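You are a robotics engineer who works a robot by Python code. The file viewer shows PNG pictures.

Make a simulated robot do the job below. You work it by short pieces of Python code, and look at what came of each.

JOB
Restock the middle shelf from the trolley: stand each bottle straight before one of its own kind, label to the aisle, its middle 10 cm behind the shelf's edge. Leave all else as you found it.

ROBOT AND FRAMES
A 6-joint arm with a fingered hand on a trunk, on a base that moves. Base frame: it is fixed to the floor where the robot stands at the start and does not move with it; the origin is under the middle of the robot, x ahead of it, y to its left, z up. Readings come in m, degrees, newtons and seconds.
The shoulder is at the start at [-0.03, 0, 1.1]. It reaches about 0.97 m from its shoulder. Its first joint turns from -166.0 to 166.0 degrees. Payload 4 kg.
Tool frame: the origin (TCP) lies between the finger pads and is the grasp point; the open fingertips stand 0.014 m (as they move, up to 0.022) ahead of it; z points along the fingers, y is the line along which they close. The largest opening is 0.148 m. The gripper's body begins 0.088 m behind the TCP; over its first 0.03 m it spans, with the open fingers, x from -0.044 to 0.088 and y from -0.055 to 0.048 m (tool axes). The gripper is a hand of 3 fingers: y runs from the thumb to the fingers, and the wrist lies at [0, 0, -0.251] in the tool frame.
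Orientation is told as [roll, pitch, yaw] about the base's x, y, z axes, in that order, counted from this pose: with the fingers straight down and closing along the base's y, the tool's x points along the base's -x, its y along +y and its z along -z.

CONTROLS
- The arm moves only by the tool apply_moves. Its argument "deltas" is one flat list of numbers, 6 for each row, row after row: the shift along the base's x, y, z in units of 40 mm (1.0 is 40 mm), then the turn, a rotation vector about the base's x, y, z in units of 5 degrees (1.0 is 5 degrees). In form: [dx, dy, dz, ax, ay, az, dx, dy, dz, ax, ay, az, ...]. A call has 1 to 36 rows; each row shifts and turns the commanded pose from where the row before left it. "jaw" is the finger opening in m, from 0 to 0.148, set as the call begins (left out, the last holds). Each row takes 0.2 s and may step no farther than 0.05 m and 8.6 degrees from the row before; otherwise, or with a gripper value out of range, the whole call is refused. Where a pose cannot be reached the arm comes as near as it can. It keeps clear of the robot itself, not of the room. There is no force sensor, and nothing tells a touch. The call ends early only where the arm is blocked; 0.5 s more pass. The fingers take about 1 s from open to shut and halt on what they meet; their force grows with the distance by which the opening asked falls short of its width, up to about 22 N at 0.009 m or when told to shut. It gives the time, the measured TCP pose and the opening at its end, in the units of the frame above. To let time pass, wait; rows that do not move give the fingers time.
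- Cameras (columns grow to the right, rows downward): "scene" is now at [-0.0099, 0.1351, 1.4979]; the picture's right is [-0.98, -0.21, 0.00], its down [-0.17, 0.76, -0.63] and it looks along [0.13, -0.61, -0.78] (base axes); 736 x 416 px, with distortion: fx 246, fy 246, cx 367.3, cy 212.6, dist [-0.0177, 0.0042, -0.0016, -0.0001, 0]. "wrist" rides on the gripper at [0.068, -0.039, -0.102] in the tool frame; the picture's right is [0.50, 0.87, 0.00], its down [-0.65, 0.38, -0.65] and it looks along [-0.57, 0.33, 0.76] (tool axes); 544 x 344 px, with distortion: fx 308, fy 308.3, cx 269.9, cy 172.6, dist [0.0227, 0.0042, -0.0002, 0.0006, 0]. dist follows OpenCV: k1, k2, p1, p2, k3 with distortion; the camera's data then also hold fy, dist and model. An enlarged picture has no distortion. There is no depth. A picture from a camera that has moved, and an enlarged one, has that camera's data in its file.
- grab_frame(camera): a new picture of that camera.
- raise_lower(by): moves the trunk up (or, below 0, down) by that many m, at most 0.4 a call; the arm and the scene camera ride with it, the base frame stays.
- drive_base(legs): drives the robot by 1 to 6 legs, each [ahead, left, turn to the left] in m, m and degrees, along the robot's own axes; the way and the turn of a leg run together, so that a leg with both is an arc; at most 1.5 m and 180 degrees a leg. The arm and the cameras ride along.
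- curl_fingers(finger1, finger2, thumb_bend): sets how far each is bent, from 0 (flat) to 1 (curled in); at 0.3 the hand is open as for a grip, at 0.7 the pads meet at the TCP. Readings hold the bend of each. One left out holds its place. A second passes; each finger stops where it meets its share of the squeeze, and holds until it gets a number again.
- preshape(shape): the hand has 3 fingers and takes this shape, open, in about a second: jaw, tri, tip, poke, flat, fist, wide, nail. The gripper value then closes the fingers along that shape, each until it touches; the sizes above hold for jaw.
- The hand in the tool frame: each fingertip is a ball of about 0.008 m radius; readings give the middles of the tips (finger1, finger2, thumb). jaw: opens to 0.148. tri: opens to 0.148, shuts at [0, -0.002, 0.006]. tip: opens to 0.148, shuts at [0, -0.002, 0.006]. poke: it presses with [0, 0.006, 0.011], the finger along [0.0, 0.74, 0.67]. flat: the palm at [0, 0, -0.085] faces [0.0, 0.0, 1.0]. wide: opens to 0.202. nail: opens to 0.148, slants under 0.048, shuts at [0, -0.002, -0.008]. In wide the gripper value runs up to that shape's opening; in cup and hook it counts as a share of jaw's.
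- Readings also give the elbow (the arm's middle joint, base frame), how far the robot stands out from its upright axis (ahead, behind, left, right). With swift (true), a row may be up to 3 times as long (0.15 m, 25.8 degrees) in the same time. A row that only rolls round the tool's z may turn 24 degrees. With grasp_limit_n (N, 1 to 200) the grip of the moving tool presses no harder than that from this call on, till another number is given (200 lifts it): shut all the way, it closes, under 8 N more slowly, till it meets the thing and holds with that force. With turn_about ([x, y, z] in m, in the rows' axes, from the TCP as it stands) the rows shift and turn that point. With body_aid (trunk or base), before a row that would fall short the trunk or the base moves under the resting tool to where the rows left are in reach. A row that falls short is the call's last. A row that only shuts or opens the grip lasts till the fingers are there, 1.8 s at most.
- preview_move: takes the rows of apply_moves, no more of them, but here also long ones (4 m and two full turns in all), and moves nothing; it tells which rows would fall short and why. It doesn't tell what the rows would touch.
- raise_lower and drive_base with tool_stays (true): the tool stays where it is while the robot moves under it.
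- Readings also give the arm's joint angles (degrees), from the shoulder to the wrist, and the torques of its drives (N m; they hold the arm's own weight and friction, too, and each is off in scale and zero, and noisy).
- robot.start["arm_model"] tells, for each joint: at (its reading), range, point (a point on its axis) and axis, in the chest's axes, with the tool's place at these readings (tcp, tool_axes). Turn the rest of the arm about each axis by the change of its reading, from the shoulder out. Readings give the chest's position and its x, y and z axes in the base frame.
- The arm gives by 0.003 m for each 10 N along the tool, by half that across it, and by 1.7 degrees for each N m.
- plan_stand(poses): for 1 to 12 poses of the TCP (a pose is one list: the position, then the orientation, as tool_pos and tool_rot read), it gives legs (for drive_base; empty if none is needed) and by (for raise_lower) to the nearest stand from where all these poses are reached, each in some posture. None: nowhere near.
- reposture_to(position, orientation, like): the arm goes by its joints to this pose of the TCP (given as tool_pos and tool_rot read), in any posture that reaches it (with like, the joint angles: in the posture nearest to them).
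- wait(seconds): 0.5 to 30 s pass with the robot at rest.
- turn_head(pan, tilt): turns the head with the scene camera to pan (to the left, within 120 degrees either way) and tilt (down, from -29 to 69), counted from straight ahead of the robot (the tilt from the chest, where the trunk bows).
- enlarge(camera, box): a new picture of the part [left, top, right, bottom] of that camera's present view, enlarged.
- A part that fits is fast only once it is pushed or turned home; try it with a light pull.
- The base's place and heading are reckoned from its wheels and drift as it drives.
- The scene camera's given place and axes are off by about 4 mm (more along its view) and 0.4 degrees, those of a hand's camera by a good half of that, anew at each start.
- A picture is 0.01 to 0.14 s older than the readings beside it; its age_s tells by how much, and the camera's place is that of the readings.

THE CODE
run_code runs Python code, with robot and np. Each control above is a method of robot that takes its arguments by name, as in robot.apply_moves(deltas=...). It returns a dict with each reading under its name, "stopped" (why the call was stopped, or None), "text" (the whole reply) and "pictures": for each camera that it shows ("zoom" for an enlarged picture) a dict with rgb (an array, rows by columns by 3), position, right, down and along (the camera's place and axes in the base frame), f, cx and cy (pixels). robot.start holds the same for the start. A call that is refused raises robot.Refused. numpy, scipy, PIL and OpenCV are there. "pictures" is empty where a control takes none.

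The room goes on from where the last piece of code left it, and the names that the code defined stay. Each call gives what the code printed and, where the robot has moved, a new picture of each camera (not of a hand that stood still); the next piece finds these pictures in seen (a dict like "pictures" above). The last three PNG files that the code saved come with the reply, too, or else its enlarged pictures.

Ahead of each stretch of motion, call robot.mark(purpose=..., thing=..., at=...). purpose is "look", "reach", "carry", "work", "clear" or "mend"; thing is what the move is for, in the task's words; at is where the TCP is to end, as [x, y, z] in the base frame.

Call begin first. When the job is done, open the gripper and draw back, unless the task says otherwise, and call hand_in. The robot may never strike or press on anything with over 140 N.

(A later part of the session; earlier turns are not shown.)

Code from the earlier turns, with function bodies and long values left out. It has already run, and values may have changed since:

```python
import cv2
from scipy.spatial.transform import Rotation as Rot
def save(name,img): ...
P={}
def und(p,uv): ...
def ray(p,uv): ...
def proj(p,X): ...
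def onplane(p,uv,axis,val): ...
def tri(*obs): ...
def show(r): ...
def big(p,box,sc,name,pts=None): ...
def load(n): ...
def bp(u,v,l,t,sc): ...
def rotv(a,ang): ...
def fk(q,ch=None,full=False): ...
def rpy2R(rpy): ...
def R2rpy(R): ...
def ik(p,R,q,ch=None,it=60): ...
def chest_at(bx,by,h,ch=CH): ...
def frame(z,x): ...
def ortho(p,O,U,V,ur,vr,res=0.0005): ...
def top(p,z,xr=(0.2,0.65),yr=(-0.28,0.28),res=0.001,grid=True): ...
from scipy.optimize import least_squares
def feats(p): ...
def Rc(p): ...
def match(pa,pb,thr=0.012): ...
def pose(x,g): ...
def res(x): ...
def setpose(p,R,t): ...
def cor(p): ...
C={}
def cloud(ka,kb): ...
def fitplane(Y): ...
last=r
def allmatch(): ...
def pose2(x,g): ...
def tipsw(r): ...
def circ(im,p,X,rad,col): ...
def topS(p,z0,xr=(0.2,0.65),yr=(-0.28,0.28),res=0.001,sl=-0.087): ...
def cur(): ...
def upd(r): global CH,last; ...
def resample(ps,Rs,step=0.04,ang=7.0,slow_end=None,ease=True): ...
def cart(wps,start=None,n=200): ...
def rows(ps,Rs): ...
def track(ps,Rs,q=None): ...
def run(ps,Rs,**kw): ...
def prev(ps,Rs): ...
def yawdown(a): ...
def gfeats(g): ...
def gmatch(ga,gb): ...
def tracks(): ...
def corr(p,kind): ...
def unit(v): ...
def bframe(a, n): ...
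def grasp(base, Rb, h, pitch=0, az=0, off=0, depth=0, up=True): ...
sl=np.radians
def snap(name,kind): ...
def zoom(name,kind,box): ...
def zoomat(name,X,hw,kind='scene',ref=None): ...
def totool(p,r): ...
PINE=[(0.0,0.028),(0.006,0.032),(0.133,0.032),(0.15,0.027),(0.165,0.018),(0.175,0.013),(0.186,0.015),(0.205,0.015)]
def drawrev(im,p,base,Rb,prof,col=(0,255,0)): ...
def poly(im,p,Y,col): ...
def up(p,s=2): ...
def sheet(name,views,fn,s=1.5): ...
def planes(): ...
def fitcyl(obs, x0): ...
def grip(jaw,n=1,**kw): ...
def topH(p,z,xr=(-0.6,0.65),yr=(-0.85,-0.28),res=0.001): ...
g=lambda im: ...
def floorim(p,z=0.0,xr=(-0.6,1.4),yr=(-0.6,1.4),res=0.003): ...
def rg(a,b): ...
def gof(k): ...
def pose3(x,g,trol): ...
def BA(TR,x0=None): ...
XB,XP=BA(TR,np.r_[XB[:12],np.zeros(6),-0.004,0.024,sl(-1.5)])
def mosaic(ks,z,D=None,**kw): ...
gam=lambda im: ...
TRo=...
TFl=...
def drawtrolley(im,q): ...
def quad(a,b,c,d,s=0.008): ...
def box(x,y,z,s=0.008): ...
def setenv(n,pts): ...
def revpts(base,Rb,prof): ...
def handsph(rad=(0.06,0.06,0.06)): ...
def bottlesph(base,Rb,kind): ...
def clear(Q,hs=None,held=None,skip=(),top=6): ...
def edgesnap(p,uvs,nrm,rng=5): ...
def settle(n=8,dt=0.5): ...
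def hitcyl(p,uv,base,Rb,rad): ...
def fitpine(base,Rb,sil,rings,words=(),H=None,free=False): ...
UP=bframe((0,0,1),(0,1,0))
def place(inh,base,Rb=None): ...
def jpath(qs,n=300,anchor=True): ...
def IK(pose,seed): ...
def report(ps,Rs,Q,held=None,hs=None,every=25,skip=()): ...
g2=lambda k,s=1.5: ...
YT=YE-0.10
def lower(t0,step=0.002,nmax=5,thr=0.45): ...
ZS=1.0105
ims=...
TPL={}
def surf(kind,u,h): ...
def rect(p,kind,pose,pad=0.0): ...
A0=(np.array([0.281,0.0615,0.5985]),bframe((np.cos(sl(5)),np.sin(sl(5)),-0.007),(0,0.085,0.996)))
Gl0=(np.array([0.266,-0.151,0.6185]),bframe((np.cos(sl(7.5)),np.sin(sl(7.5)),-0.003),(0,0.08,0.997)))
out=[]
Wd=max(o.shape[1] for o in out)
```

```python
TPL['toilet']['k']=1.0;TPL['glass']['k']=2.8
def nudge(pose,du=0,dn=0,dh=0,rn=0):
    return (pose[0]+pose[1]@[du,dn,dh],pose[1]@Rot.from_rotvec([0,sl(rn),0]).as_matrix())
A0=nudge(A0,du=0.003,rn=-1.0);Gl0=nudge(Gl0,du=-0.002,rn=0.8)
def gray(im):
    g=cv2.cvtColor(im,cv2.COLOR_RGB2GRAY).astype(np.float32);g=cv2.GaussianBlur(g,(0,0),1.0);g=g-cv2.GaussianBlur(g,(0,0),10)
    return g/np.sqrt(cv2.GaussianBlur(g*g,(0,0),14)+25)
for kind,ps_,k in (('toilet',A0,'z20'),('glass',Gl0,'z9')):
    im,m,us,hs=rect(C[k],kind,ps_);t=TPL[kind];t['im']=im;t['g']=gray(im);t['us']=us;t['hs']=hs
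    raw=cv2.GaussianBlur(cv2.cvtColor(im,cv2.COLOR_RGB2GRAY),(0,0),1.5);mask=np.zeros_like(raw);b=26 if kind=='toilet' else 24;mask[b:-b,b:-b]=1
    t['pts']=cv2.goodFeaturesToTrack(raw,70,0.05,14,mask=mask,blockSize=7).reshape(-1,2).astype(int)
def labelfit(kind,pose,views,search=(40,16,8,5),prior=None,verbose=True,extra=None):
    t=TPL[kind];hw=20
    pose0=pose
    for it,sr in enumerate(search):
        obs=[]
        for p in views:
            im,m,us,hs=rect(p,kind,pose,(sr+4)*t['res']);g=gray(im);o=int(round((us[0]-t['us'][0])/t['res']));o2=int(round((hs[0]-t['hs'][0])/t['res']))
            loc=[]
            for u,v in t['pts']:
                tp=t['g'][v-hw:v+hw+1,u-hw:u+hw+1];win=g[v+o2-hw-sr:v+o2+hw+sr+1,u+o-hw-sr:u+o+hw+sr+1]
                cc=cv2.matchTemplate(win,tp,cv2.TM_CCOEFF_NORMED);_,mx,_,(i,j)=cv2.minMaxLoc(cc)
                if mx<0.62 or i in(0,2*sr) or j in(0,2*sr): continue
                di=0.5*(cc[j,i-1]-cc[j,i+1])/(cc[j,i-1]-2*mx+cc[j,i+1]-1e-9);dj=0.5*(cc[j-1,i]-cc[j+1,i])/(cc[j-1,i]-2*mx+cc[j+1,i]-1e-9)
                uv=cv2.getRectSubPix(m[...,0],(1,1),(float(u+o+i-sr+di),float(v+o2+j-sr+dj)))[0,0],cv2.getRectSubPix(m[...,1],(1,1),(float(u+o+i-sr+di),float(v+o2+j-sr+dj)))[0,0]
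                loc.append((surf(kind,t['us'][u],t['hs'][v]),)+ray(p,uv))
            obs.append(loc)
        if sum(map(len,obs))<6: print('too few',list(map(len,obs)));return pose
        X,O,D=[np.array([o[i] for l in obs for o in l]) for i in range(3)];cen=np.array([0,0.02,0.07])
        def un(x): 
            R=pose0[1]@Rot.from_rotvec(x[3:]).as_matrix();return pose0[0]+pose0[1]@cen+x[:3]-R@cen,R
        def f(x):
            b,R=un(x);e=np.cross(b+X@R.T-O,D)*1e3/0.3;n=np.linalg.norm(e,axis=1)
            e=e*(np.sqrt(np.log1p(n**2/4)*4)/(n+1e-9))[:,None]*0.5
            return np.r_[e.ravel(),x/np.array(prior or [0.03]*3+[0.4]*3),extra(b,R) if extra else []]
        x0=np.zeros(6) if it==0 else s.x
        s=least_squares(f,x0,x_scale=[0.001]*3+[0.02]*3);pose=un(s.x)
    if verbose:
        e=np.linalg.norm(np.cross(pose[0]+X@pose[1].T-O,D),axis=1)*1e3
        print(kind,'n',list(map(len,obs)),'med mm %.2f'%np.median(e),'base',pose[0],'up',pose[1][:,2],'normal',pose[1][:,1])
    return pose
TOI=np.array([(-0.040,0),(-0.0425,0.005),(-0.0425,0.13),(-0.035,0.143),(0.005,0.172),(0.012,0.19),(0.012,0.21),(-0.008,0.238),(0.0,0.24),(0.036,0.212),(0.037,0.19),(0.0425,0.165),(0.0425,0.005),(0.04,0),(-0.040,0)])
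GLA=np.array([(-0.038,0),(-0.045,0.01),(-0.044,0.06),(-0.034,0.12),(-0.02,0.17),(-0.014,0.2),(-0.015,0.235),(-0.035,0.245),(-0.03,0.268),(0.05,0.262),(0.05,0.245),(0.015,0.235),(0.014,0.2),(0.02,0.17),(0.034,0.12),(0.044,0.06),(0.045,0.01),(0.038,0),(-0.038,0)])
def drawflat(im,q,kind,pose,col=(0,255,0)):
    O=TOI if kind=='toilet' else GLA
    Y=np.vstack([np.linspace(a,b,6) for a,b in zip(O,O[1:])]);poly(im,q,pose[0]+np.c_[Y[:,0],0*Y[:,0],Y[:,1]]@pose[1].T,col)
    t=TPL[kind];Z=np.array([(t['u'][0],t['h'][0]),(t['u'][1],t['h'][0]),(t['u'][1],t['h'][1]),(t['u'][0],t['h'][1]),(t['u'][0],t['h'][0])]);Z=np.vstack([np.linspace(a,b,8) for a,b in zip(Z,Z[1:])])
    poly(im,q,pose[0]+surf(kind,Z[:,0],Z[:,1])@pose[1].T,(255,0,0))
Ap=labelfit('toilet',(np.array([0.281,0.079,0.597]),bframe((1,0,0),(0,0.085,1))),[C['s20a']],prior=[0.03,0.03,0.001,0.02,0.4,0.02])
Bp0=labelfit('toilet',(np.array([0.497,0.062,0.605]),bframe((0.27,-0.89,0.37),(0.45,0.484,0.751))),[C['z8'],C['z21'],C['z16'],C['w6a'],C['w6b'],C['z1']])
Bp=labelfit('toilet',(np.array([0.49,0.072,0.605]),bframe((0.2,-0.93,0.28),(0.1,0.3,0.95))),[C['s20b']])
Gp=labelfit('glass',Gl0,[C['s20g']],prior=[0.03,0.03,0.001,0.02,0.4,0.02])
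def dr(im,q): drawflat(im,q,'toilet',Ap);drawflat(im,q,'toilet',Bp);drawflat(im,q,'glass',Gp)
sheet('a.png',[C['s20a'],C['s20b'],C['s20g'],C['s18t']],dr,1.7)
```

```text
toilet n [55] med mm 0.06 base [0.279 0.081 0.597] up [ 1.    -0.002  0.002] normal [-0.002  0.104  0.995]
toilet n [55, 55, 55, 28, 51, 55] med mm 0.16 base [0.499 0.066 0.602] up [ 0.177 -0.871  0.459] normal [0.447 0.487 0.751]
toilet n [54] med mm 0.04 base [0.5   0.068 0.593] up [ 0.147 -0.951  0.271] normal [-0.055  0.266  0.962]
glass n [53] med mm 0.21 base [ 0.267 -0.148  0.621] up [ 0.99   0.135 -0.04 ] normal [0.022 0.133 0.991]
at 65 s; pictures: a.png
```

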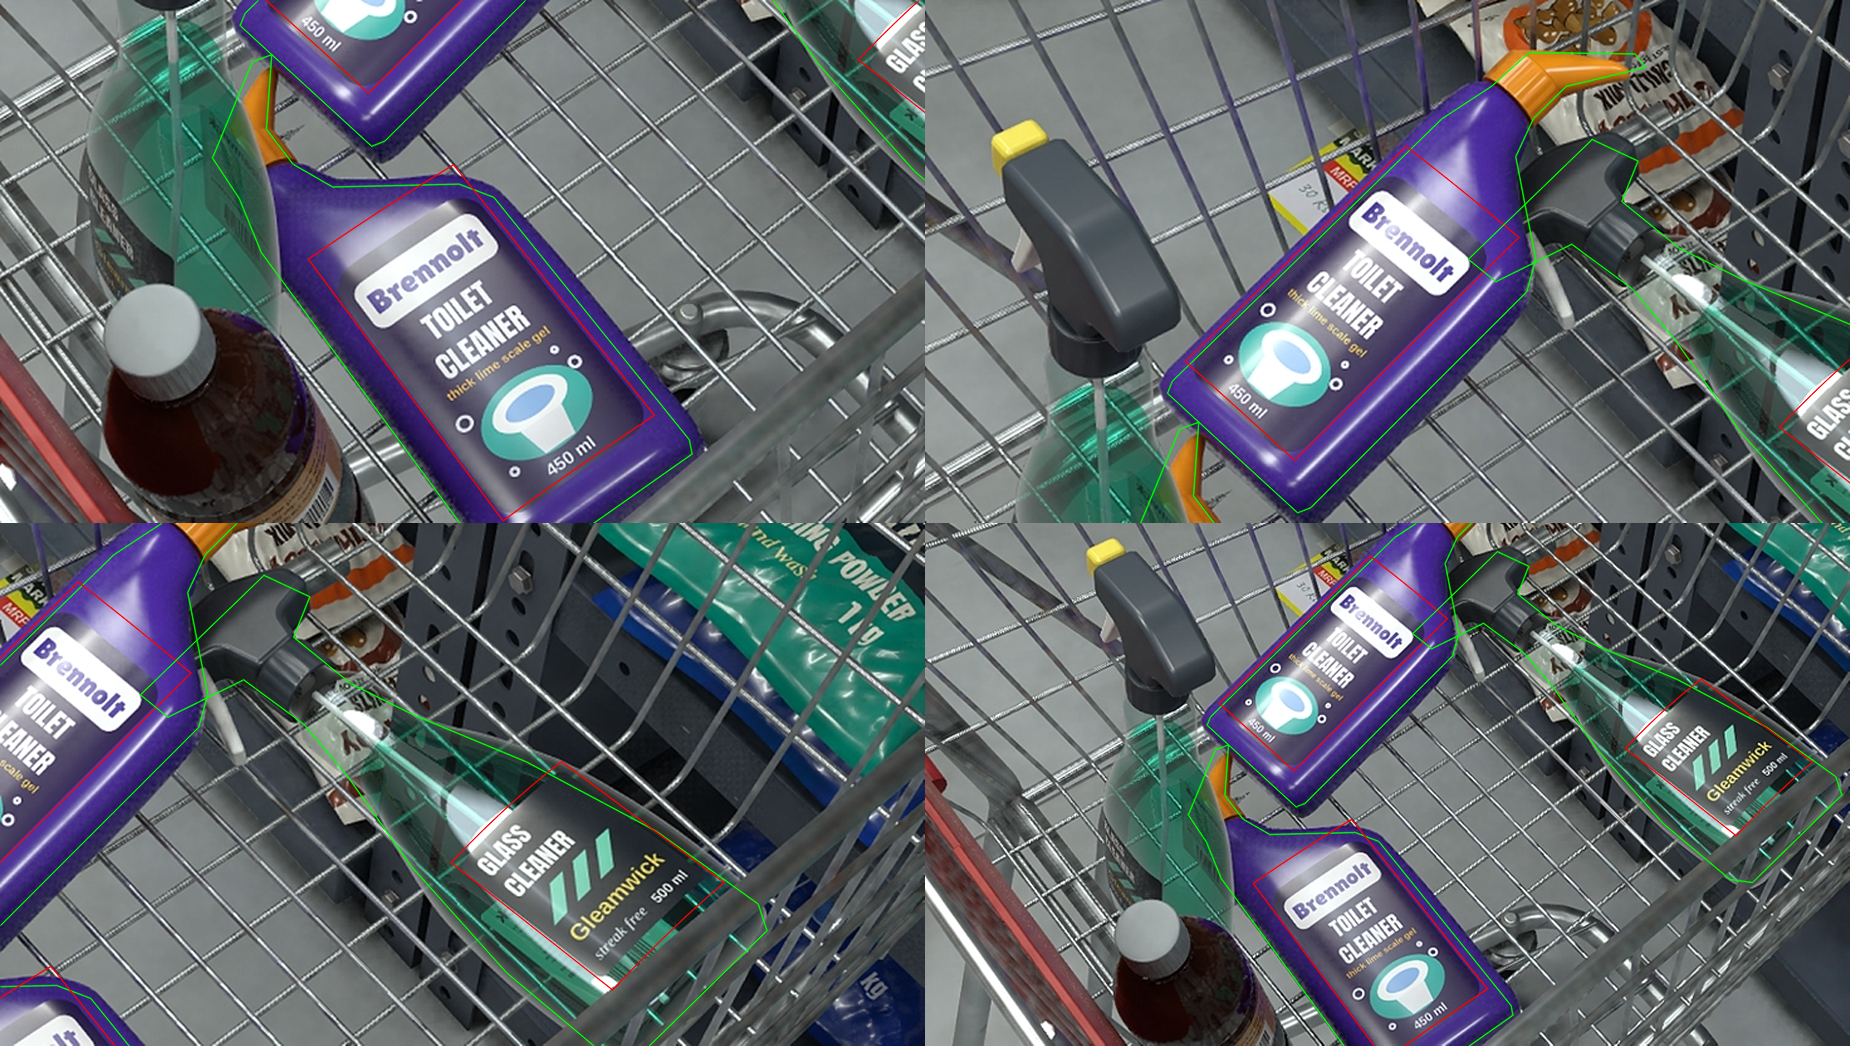

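```python
def bottlesph(base,Rb,kind):
    if kind=='pine': L=[(0,h,0.0315) for h in (0.0315,0.06,0.09,0.12,0.14)]+[(0,0.17,0.018),(0,0.192,0.017)]+[(u,0.008,0.008) for u in(-0.024,0.024)]
    if kind=='toilet': L=[(u,h,0.024) for h in (0.024,0.06,0.1,0.125) for u in(-0.02,0.02)]+[(0.02,0.155,0.023),(0.024,0.18,0.018),(0.024,0.205,0.015),(0.003,0.232,0.011)]+[(u,0.008,0.008) for u in(-0.035,0.035)]
    if kind=='glass': L=[(u,h,0.027) for h in (0.027,0.06) for u in(-0.018,0.018)]+[(-0.012,0.095,0.027),(0.012,0.095,0.027),(0,0.13,0.031),(0,0.17,0.021),(0,0.2,0.016),(0,0.225,0.017),(-0.018,0.252,0.018),(0.012,0.254,0.018),(0.04,0.256,0.015),(0.038,0.22,0.01)]+[(u,0.008,0.008) for u in(-0.034,0.034)]
    return np.array([np.r_[np.array(base)+Rb@np.array([u,0,h]),s] for u,h,s in L])
def sphpts(S,n=150):
    i=np.arange(n)+0.5;ph=np.arccos(1-2*i/n);th=np.pi*(1+5**0.5)*i;D=np.c_[np.cos(th)*np.sin(ph),np.sin(th)*np.sin(ph),np.cos(ph)]
    return np.vstack([s[:3]+s[3]*D for s in S])
FN=unit([0,0.087,1])
def yawn(a): return (np.cos(sl(a)),np.sin(sl(a)),0)
Sp=(np.array([0.447,0.133,0.569]),bframe(FN,yawn(72)))
Pp=(np.array([0.343,0.208,0.771])-FN*0.205,bframe(FN,yawn(0)))
print('collar',tri((C['z21'],(102,232)),(C['z14'],(378,142)),(C['z2'],(182,135))))
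def dr(im,q): drawflat(im,q,'glass',Sp);drawrev(im,q,*Pp,PINE)
sheet('a.png',[C['z2'],C['z3'],C['z14'],C['s18t'],C['w6z'],C['w4']],dr,1.6)
```

```text
collar (array([0.445, 0.144, 0.784]), array([0.003, 0.001, 0.002]))
at 65 s; pictures: a.png
```

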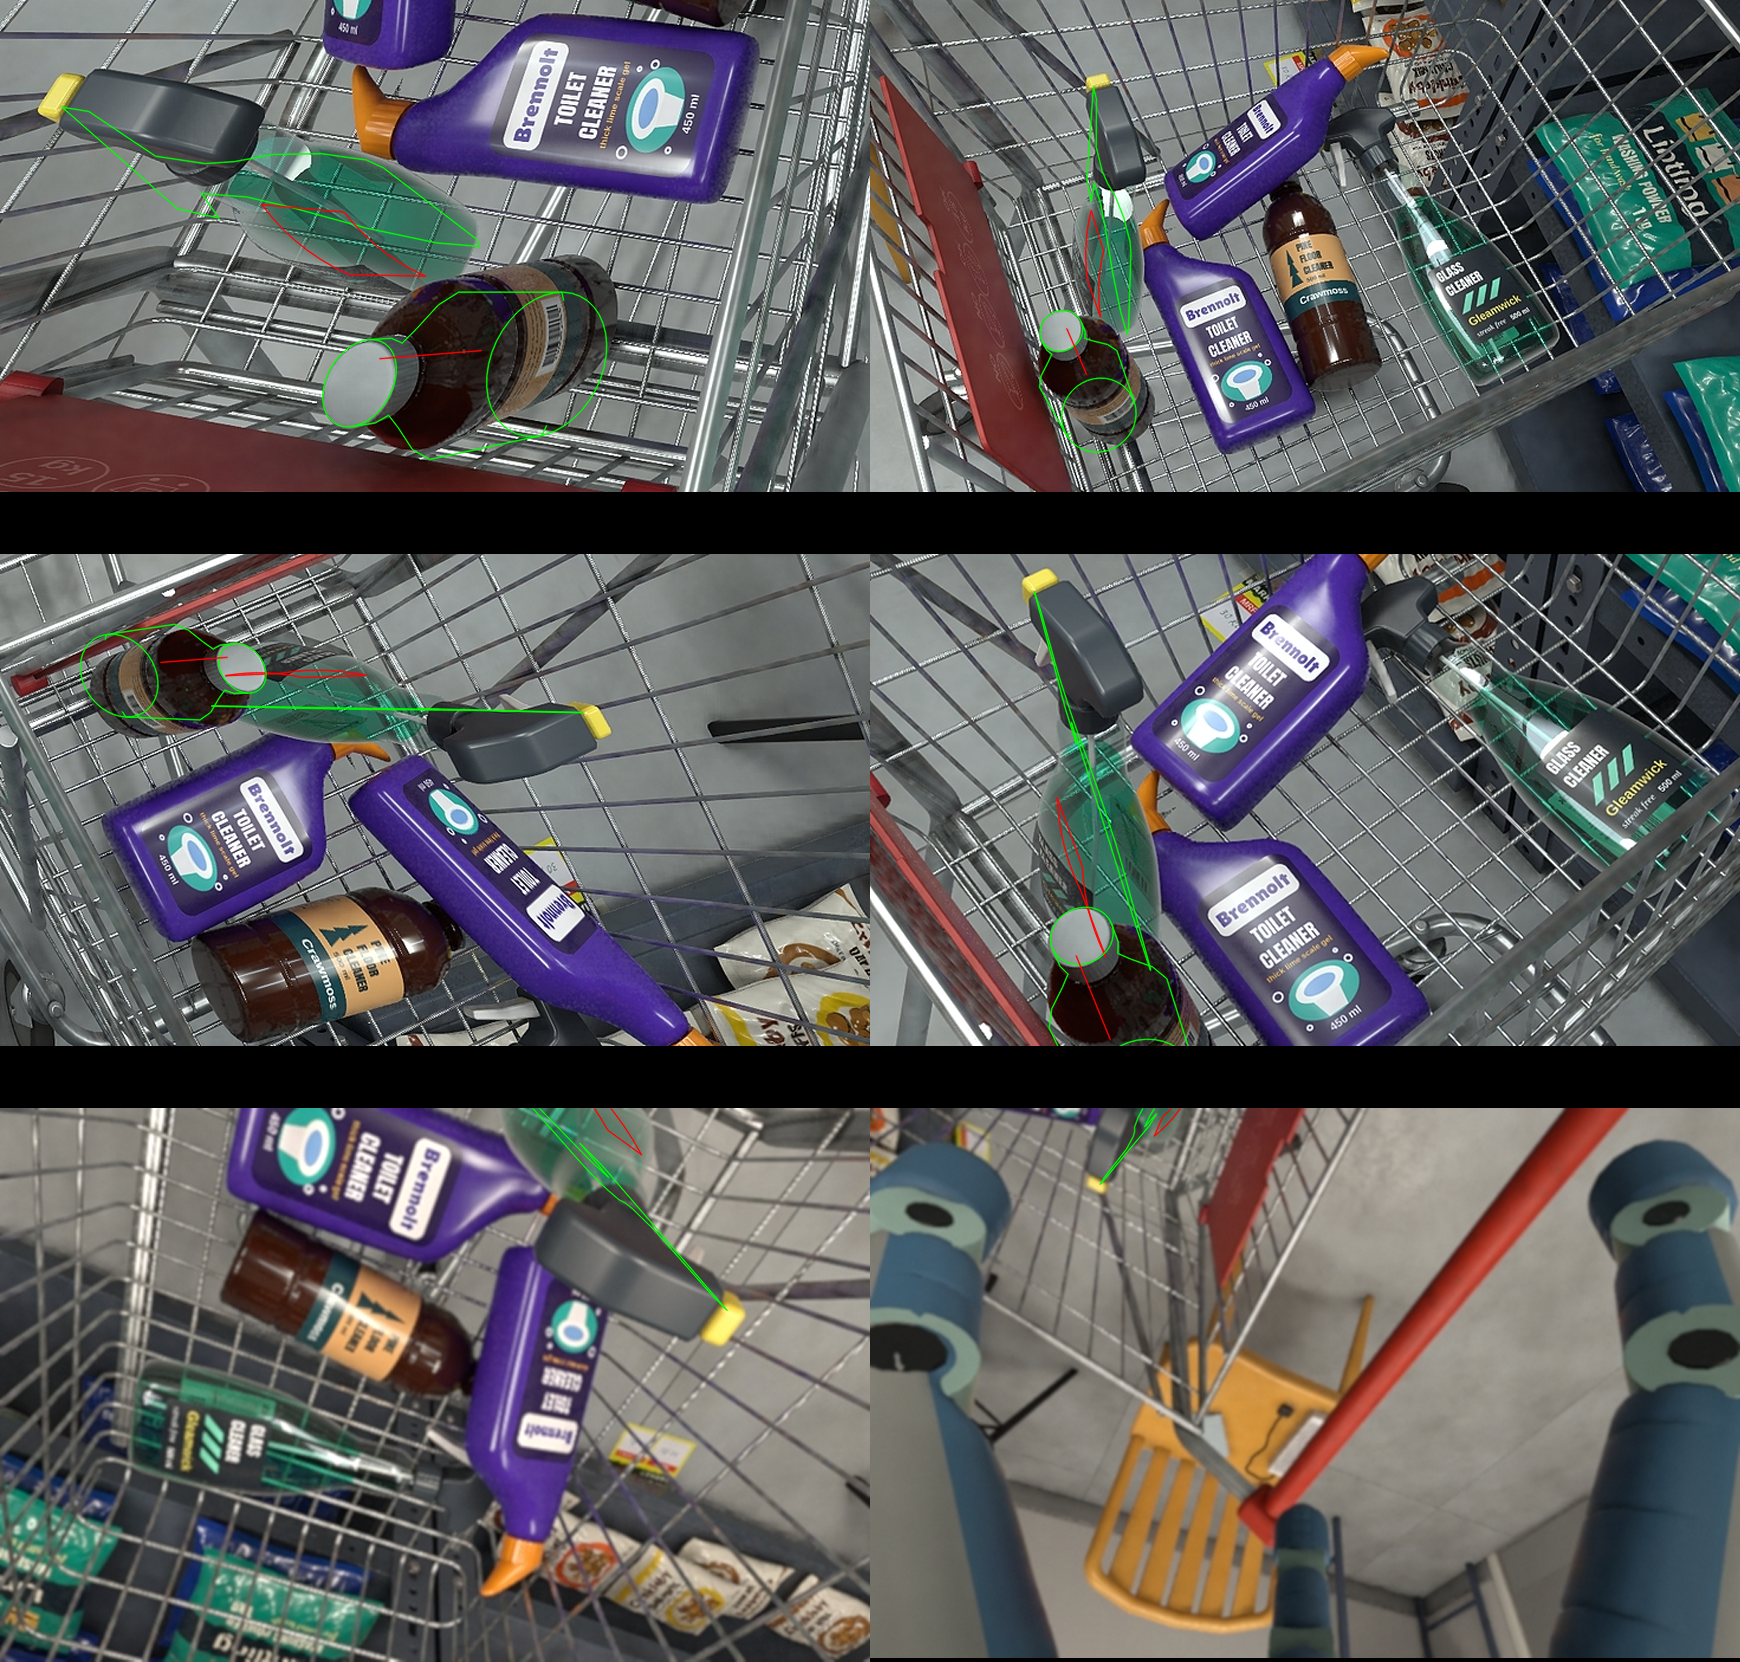

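```python
def wallims(a,b,c,ks,yr=(-0.12,0.2),zr=(0.62,0.85),res=0.001):
    return [ortho(C[k],(a,0,0.6),(b,1,0),(c,0,1),yr,(zr[0]-0.6,zr[1]-0.6),res) for k in ks]
def hp(im):
    g=cv2.cvtColor(im,cv2.COLOR_RGB2GRAY).astype(np.float32);m=cv2.erode((im.sum(2)>0).astype(np.uint8),np.ones((9,9)))
    g=np.abs(cv2.GaussianBlur(g,(0,0),0.8)-cv2.GaussianBlur(g,(0,0),4));g=np.minimum(cv2.GaussianBlur(g,(0,0),1.5),12);return (g-cv2.GaussianBlur(g,(0,0),8))*m
ks=['z3','z18','z14','z0a','w6'];best=[]
for a in np.arange(0.535,0.585,0.004):
    for b in (0.0,0.03,0.06,0.09):
        for c in (0.08,0.12,0.16,0.2,0.24):
            G_=[hp(i).ravel() for i in wallims(a,b,c,ks,res=0.0015)];cc=np.corrcoef(G_);best.append((cc[np.triu_indices(5,1)].mean(),cc[4,:4].mean(),a,b,c))
best.sort(reverse=True);print(np.round(best[:8],3));print(np.round(sorted(best,key=lambda t:-t[1])[:5],3))
a,b,c=best[0][2:]
ims=wallims(a,b,c,ks+['w6z'],(-0.2,0.25),(0.55,0.85),0.0008)
save('a.png',np.vstack([np.hstack(ims[:3]),np.hstack(ims[3:])]))
```

```text
[[0.513 0.366 0.575 0.06  0.08 ]
 [0.512 0.366 0.575 0.03  0.12 ]
 [0.511 0.365 0.571 0.06  0.12 ]
 [0.511 0.363 0.579 0.03  0.08 ]
 [0.51  0.363 0.571 0.09  0.08 ]
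 [0.509 0.366 0.579 0.    0.12 ]
 [0.508 0.365 0.567 0.09  0.12 ]
 [0.507 0.362 0.583 0.    0.08 ]]
[[0.509 0.366 0.579 0.    0.12 ]
 [0.512 0.366 0.575 0.03  0.12 ]
 [0.513 0.366 0.575 0.06  0.08 ]
 [0.511 0.365 0.571 0.06  0.12 ]
 [0.508 0.365 0.567 0.09  0.12 ]]
at 65 s; pictures: a.png
```

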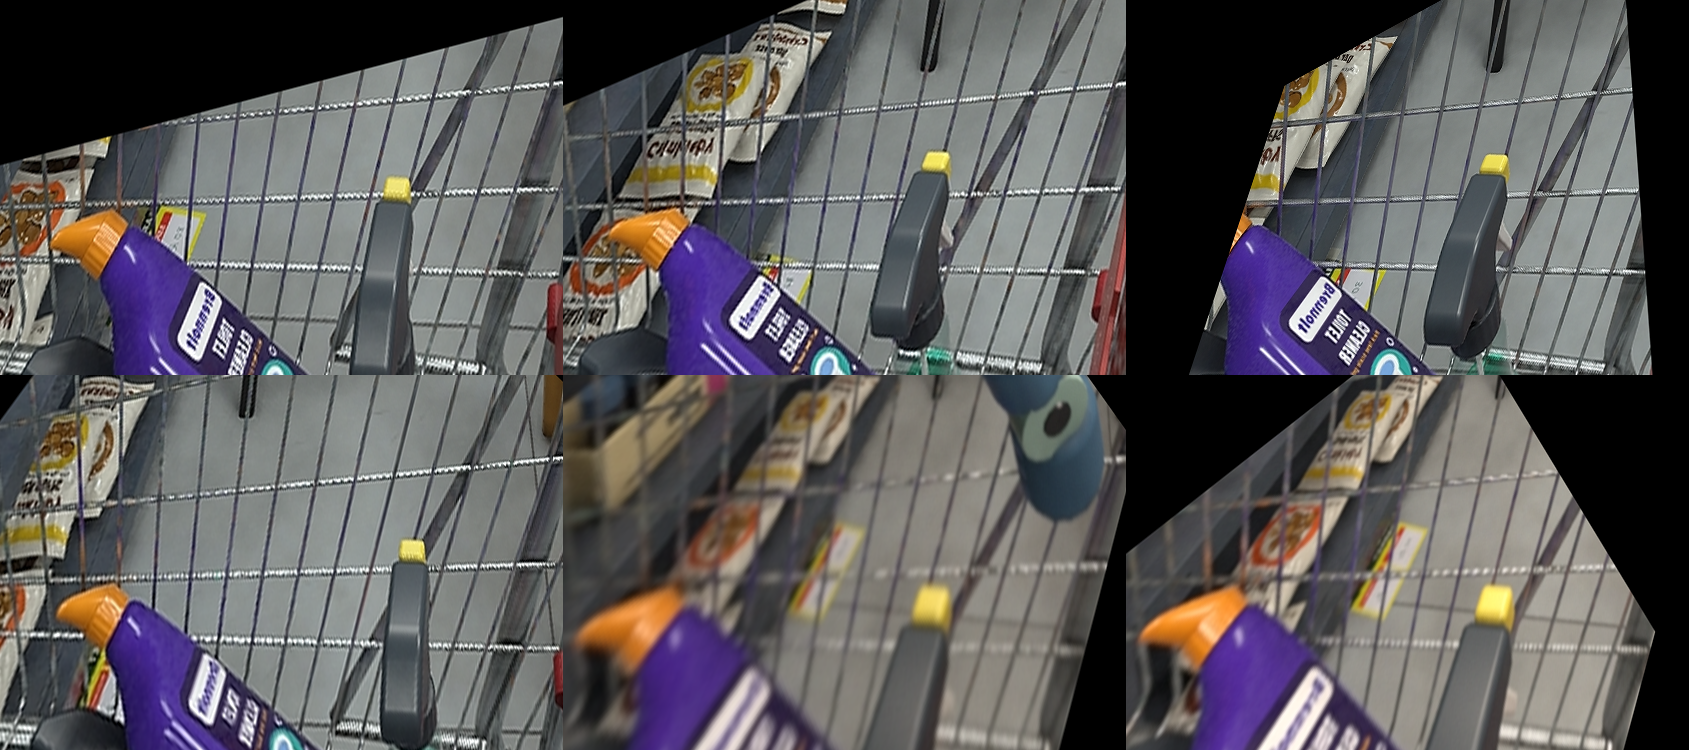

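```python
TFl['fr']=np.array([0.578,0.215,0.555]);TFl['ff']=np.array([0.563,-0.205,0.593])
TRo['fr']=np.array([0.628,0.32,0.975]);TRo['ff']=np.array([0.585,-0.335,0.825])
for n,(a,b) in {'far':('fr','ff'),'front':('ff','nf'),'near':('nf','nr'),'rear':('nr','fr')}.items(): setenv(n,quad(TRo[a],TRo[b],TFl[b],TFl[a],0.005))
setenv('floor',quad(TFl['fr'],TFl['ff'],TFl['nf'],TFl['nr'],0.005)+[0,0,0.003])
Sp=(np.array([0.445,0.143,0.570]),bframe((0,0,1),yawn(83)))
Pp=(np.array([0.343,0.183,0.567]),bframe((0,0.025,0.204),yawn(8)))
def addb(n,pose,kind): setenv(n,sphpts(bottlesph(*pose,kind)))
addb('sprayS',Sp,'glass');addb('pineS',Pp,'pine');addb('A',Ap,'toilet');addb('glassL',Gp,'glass');addb('pine1',((-0.034,YT,ZS),UP),'pine')
GB=grasp(*Bp,0.078,9,0,0.027,0.007);print(GB)
qB=IK(GB,[15,75,0,55,-10,40,160]);print(qB);clear([qB],handsph((0.082,)*3),top=9)
p0,R0c=cur();qn=np.array(last['joint angles'])
back=(p0-R0c[:,2]*0.075+[0,0,0.003],R0c)
qb=IK(back,qn);print(qb)
hovB=(GB[0]-GB[1][:,2]*0.085+[-0.004,0,0],GB[1]);qh=IK(hovB,qB)
qa=IK((GB[0]+[-0.05,-0.04,0.27],GB[1]@Rot.from_rotvec([0,0,sl(-22)]).as_matrix()),qh);print(qa,qh)
ps,Rs,Q=jpath([qn,IK((p0-R0c[:,2]*0.035,R0c),qn),qb,[52,12,0,132,18,-48,86],[28,18,0,112,3,5,112],qa,qh]);report(ps,Rs,Q,None,handsph((0.07,)*3))
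clear(Q[150::5],handsph((0.082,)*3))
ps,Rs=resample(ps,Rs,step=0.045,ang=8.2,slow_end=(0.02,0.02));print(len(ps));print(prev(ps,Rs))
```

```text
(array([ 0.485, -0.012,  0.607]), array([[ 0.154, -0.988,  0.031],
       [-0.981, -0.156, -0.114],
       [ 0.117, -0.013, -0.993]]))
[ 15.145  74.319   0.     60.198  -6.425  33.718 161.471]
clear: fing-A -3@0, fing-far -2@0, fing-glassL 7@0, fing-floor 11@0, hand-far 26@0, upper-handle 45@0, fore-sprayS 46@0, fing-sprayS 56@0, fore-far 59@0
[ 71.468  18.172   0.    132.707  35.53  -56.37   80.106]
[ 21.412  38.343   0.     85.616  -3.247  43.844 130.325] [ 14.753  61.621   0.     72.378  -6.479  34.266 161.865]
clear: fing-pine1 -1@0, fing-board 16@0, fing-far 30@59, hand-pine1 37@0, hand-far 42@59, hand-board 51@0
[ 76.  27.   0. 121.  31. -52.  80.] [-0.061 -0.467  1.1  ] [-0.207 -0.97  -0.125]
[ 68.  16.   0. 133.  35. -56.  80.] [-0.004 -0.39   1.124] [-0.128 -0.986 -0.108]
[ 62.  14.   0. 133.  29. -54.  82.] [ 0.083 -0.372  1.137] [ 0.072 -0.992 -0.103]
[ 56.  12.   0. 132.  22. -51.  84.] [ 0.164 -0.343  1.132] [ 0.276 -0.951 -0.141]
[ 50.  12.   0. 132.  17. -46.  87.] [ 0.234 -0.304  1.112] [ 0.436 -0.873 -0.217]
[ 44.  13.   0. 129.  13. -37.  92.] [ 0.303 -0.255  1.079] [ 0.556 -0.752 -0.354]
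[ 37.  14.   0. 124.   9. -23.  99.] [ 0.363 -0.198  1.042] [ 0.611 -0.592 -0.526]
[ 31.  16.   0. 117.   5.  -7. 106.] [ 0.405 -0.141  1.009] [ 0.58  -0.428 -0.693]
[ 27.  19.   0. 110.   2.  10. 114.] [ 0.426 -0.095  0.983] [ 0.47  -0.294 -0.832]
[ 24.  29.   0.  95.  -1.  34. 122.] [ 0.427 -0.066  0.927] [ 0.186 -0.159 -0.97 ]
[ 21.  41.   0.  84.  -4.  44. 133.] [ 0.442 -0.049  0.863] [ 0.024 -0.114 -0.993]
[ 18.  51.   0.  77.  -5.  42. 146.] [ 0.465 -0.03   0.786] [-0.004 -0.114 -0.994]
[ 15.  62.   0.  72.  -6.  34. 162.] [ 0.479 -0.003  0.692] [ 0.031 -0.114 -0.993]
clear: fing-far 18@29, hand-far 42@29, fing-sprayS 51@29, hand-sprayS 65@29, fing-A 66@29, fing-glassL 77@29
28
every row is in reach
fingertips at the last pose, as now bent (base frame): [[0.47, -0.007, 0.685], [0.468, 0.003, 0.684], [0.536, 0.008, 0.686]]
at 65 s; pictures: scene, wrist
```

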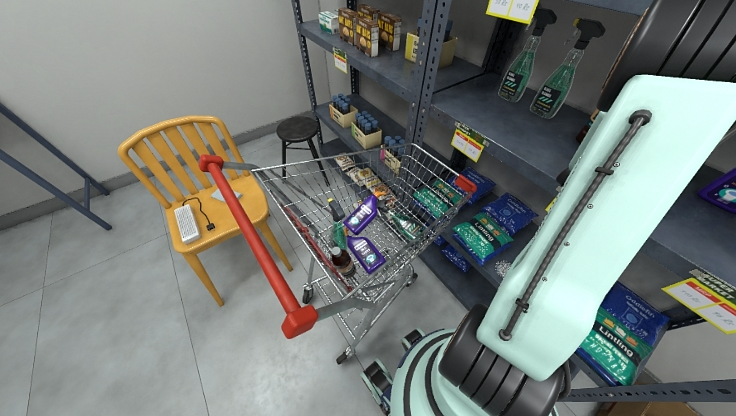

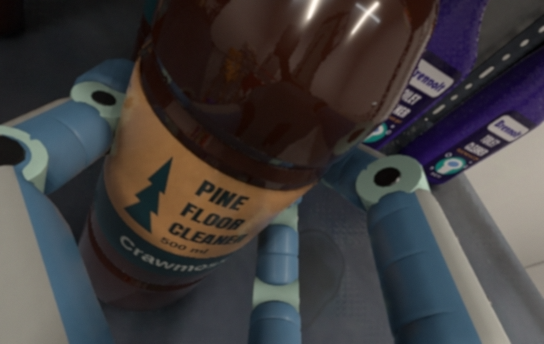

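```python
robot.mark(purpose='clear',thing='pine floor cleaner bottle',at=[float(v) for v in back[0]])
r=grip(0.126);print(r['clock'],r['fingertips'],r['joint torques'])
snap('w21','wrist');p0,R0c=cur()
sheet('a.png',[C['w21']],lambda im,q:drawrev(im,q,np.array([-0.034,YT,ZS]),UP,PINE),2)
```

```text
66.0 [[0.0624, 0.0362, 0.0061], [-0.0613, 0.0348, 0.006], [-0.0002, -0.0711, 0.0065]] [3.3, -16.45, -0.99, -4.45, -0.14, -1.13, -0.02]
at 66 s; pictures: scene, wrist, a.png
```

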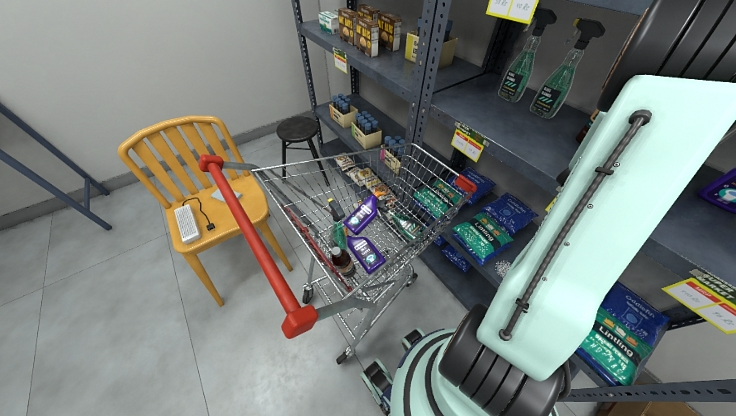

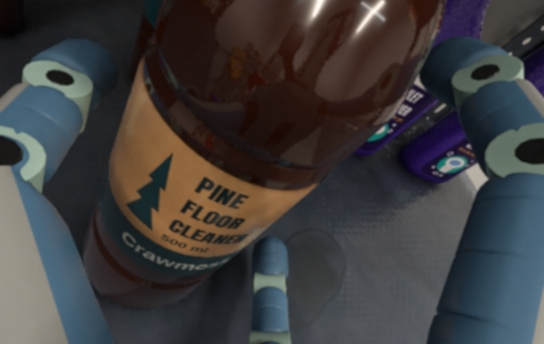

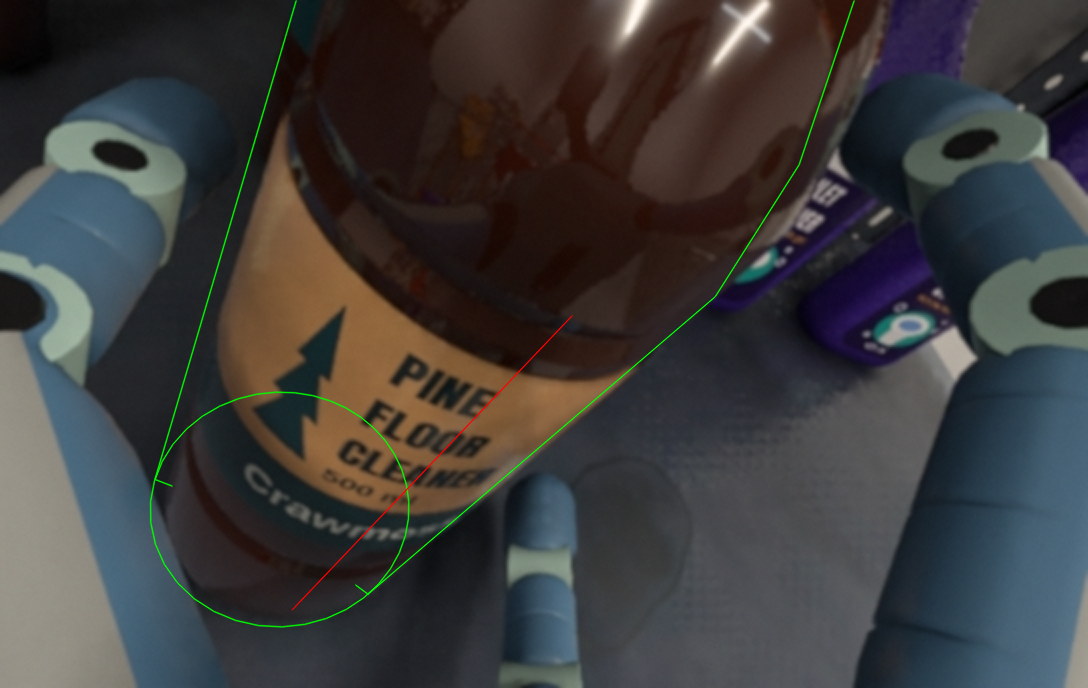

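```python
def retreat(d=0.07,lift=0.003,side=0.0,**kw):
    p0,R0c=cur();z=R0c[:,2]
    ps,Rs=resample(*cart([(p0-z*d*0.5+R0c[:,1]*side,R0c),(p0-z*d+[0,0,lift]+R0c[:,1]*side,R0c)]),step=0.02)
    return run(ps,Rs,**kw)
r=retreat(0.07,side=-0.001)
snap('w22','wrist')
GB=grasp(*Bp,0.078,9,0,0.021,0.007)
hovB=(GB[0]-GB[1][:,2]*0.075+[-0.003,0,0],GB[1]);qh=IK(hovB,qB)
qn=np.array(last['joint angles'])
ps,Rs,Q=jpath([qn,[54,12,0,133,20,-49,85],[28,18,0,112,3,5,112],qa,qh]);clear(Q[::5],handsph((0.076,)*3))
ps,Rs=resample(ps,Rs,step=0.045,ang=8.2,slow_end=(0.02,0.02));t=prev(ps,Rs);print(len(ps),t)
if t.startswith('every'):
    robot.mark(purpose='reach',thing='propped toilet cleaner bottle',at=[float(v) for v in GB[0]])
    r=run(ps,Rs,jaw=0.136);show(r);print(r['fingertips'])
    snap('w23','wrist');snap('s23','scene');zoom('w23z','wrist',[60,0,400,215]);zoomat('s23z',[0.49,0,0.66],55)
```

```text
err [1.184 1.678 0.349] [-0.001  0.013  0.001]
clear: fing-far 16@59, fing-board 22@0, fing-pine1 26@2, hand-far 34@59, fing-sprayS 52@59, fing-A 60@59
26 every row is in reach
fingertips at the last pose, as now bent (base frame): [[0.458, -0.071, 0.682], [0.44, 0.049, 0.668], [0.554, 0.006, 0.676]]
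err [-1.892 -2.612  0.07 ] [0.22  0.089 0.089]
stopped None
clock 72.7
tool_pos [0.4839, -0.0055, 0.6819]
tool_rot [-0.7, 6.5, 99.0]
finger_gap 0.1347
bend [0.33, 0.33, 0.34]
joint angles [14.9, 63.5, 0.0, 69.9, -6.1, 34.9, 161.4]
joint torques [1.92, -24.63, -0.86, -4.25, -0.04, -0.21, -0.04]
elbow [0.2418, 0.0958, 1.1784]
robot x, y, heading [-0.0853, 0.1824, 0.2]
trunk travel left (down, up) [-0.251, 0.065]
chest position [-0.1437, 0.1834, 1.1049]
head pan, tilt [-34.9, 52.1]
[[0.0659, 0.0385, 0.0066], [-0.0667, 0.0376, 0.0058], [-0.0001, -0.0757, 0.006]]
at 73 s; pictures: scene, wrist, 165_zoom.png, 167_zoom.png
```

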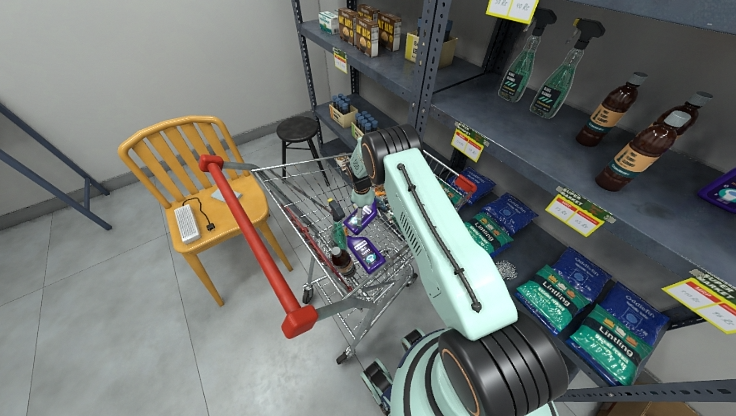

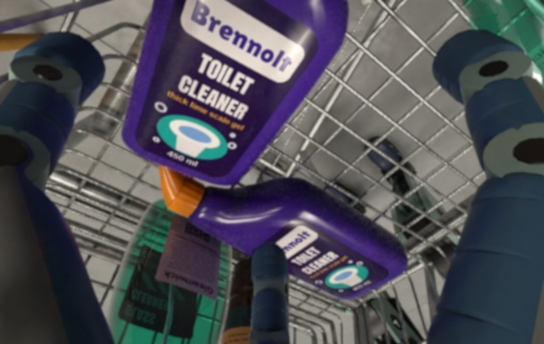

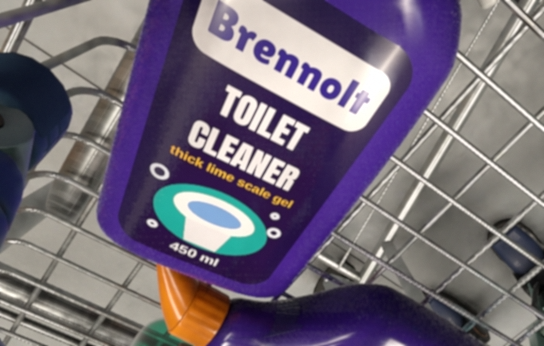

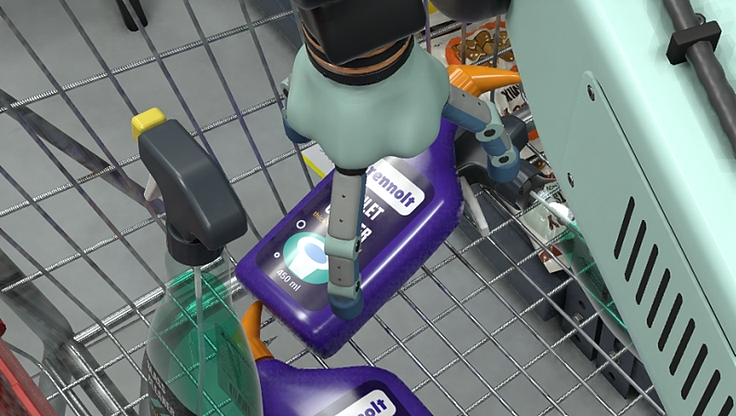

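```python
Bw=labelfit('toilet',Bp,[C['w23z']])
Bp=labelfit('toilet',Bw,[C['w23z'],C['s20b']])
Aw=labelfit('toilet',Ap,[C['w23'],C['s20a']])
zoom('s23b','scene',[570,80,736,220])
def dr(im,q): drawflat(im,q,'toilet',Bp);drawflat(im,q,'toilet',Ap);drawflat(im,q,'glass',Sp);drawtrolley(im,q);drawrev(im,q,np.array([-0.034,YT,ZS]),UP,PINE)
sheet('a.png',[C['w23'],C['s23z'],C['w23z'],C['s23b']],dr,1.6)
```

```text
toilet n [53] med mm 0.05 base [0.498 0.071 0.593] up [ 0.152 -0.951  0.268] normal [-0.054  0.263  0.963]
toilet n [53, 54] med mm 0.37 base [0.499 0.069 0.595] up [ 0.146 -0.95   0.276] normal [-0.064  0.269  0.961]
toilet n [43, 55] med mm 0.30 base [0.28  0.081 0.596] up [ 1.    -0.002  0.008] normal [-0.008  0.117  0.993]
at 73 s; pictures: a.png
```

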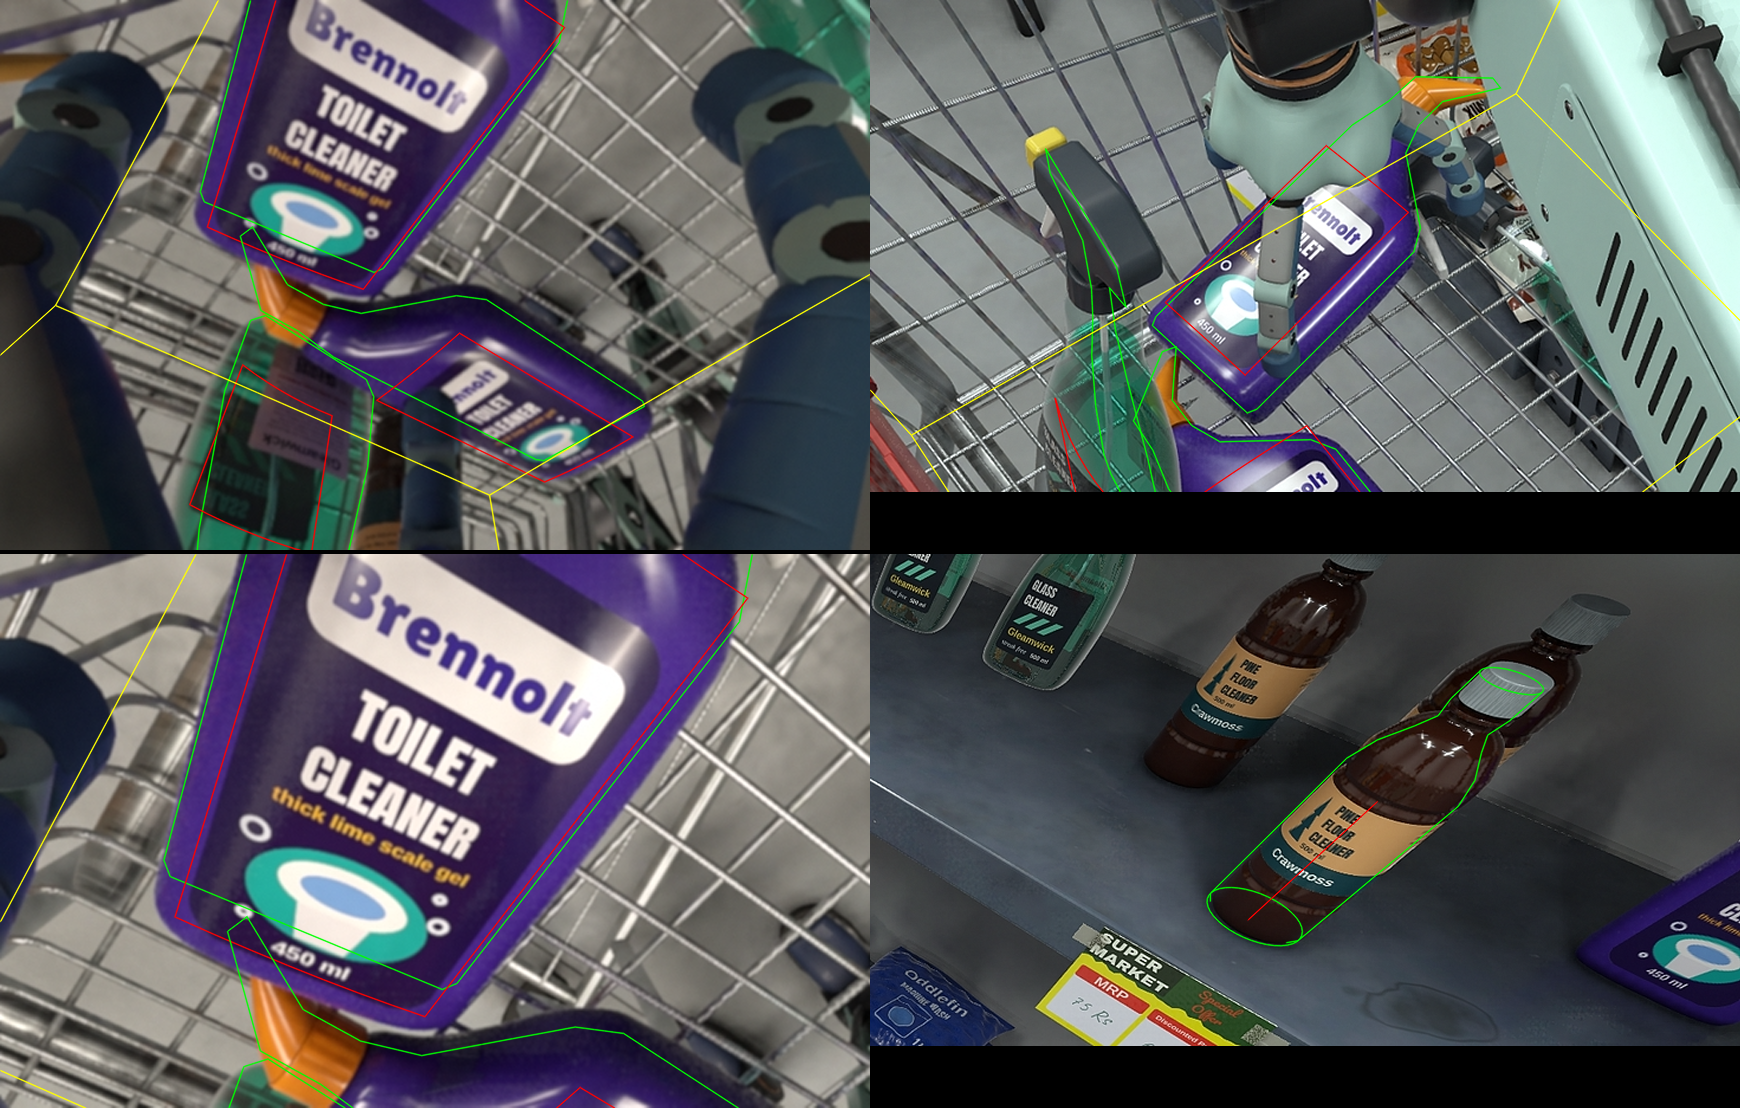

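```python
Bp=Bw
GB=grasp(*Bp,0.078,8,0,0.0215,0.007)
ps,Rs=resample(*cart([(GB[0]-GB[1][:,2]*0.045,GB[1]),GB]),step=0.016,slow_end=(0.03,0.011))
Q,E=track(ps,Rs);clear(Q,handsph((0.076,)*3));print(len(ps))
r=run(ps,Rs);print(r['clock'],r['fingertips'],r['joint torques'])
snap('w24','wrist')
def squeeze(n=12):
    r=grip(0.0);print(r['clock'],r['fingertips'],r['bend'],r['finger_gap']);return settle(n)
if r['stopped'] is None and np.linalg.norm(np.array(r['tool_pos'])-GB[0])<0.005:
    r=squeeze();show(r)
snap('w25','wrist');zoomat('s25z',GB[0],45)
save('a.png',gam(np.hstack([P['w24']['rgb'],P['w25']['rgb']])))
```

```text
clear: fing-glassL -1@7, fing-far 0@7, fing-A 5@7, fing-floor 10@7, hand-far 22@7, fore-sprayS 39@7
8
err [ 0.336  1.392 -1.69 ] [-0.416 -0.083 -0.163]
74.5 [[0.0659, 0.0385, 0.0066], [-0.0667, 0.0376, 0.0058], [-0.0001, -0.0757, 0.006]] [1.84, -25.04, -1.09, -4.03, -0.2, -0.27, 0.01]
76.2 [[0.0464, 0.0268, 0.007], [-0.0488, 0.0303, 0.0051], [-0.0001, -0.0761, 0.0054]] [0.46, 0.43, 0.36] 0.1064
76.7 [[0.0414, 0.0282, 0.0044], [-0.044, 0.03, 0.0056], [-0.0004, -0.069, 0.0042]] [0.48, 0.46, 0.39] 0.0986
77.2 [[0.0322, 0.0278, 0.0052], [-0.0343, 0.029, 0.0052], [-0.0004, -0.069, 0.0042]] [0.52, 0.5, 0.41] 0.0872
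77.7 [[0.0329, 0.027, 0.0053], [-0.0346, 0.0292, 0.005], [-0.0004, -0.069, 0.0042]] [0.52, 0.5, 0.41] 0.0872
78.2 [[0.0329, 0.027, 0.0053], [-0.035, 0.0295, 0.005], [-0.0001, -0.0706, 0.0036]] [0.52, 0.5, 0.41] 0.0872
78.8 [[0.0349, 0.0265, 0.0056], [-0.035, 0.0295, 0.005], [-0.0001, -0.0706, 0.0036]] [0.52, 0.5, 0.41] 0.0872
79.3 [[0.0349, 0.0265, 0.0056], [-0.0352, 0.0278, 0.0049], [-0.0001, -0.0706, 0.0036]] [0.52, 0.5, 0.41] 0.0872
79.8 [[0.0349, 0.0265, 0.0056], [-0.0352, 0.0278, 0.0049], [-0.0001, -0.0706, 0.0036]] [0.52, 0.5, 0.41] 0.0872
stopped None
clock 79.8
tool_pos [0.4888, -0.0077, 0.6056]
tool_rot [-0.5, 7.6, 99.2]
finger_gap 0.0872
bend [0.52, 0.5, 0.41]
joint angles [14.3, 74.7, 0.0, 59.5, -8.4, 34.0, 163.6]
joint torques [1.49, -26.13, -0.92, -5.74, -0.1, -0.62, 0.08]
elbow [0.2526, 0.0935, 1.1069]
robot x, y, heading [-0.0853, 0.1824, 0.2]
trunk travel left (down, up) [-0.251, 0.065]
chest position [-0.1436, 0.1833, 1.1048]
head pan, tilt [-34.9, 52.1]
at 80 s; pictures: scene, wrist, a.png
```

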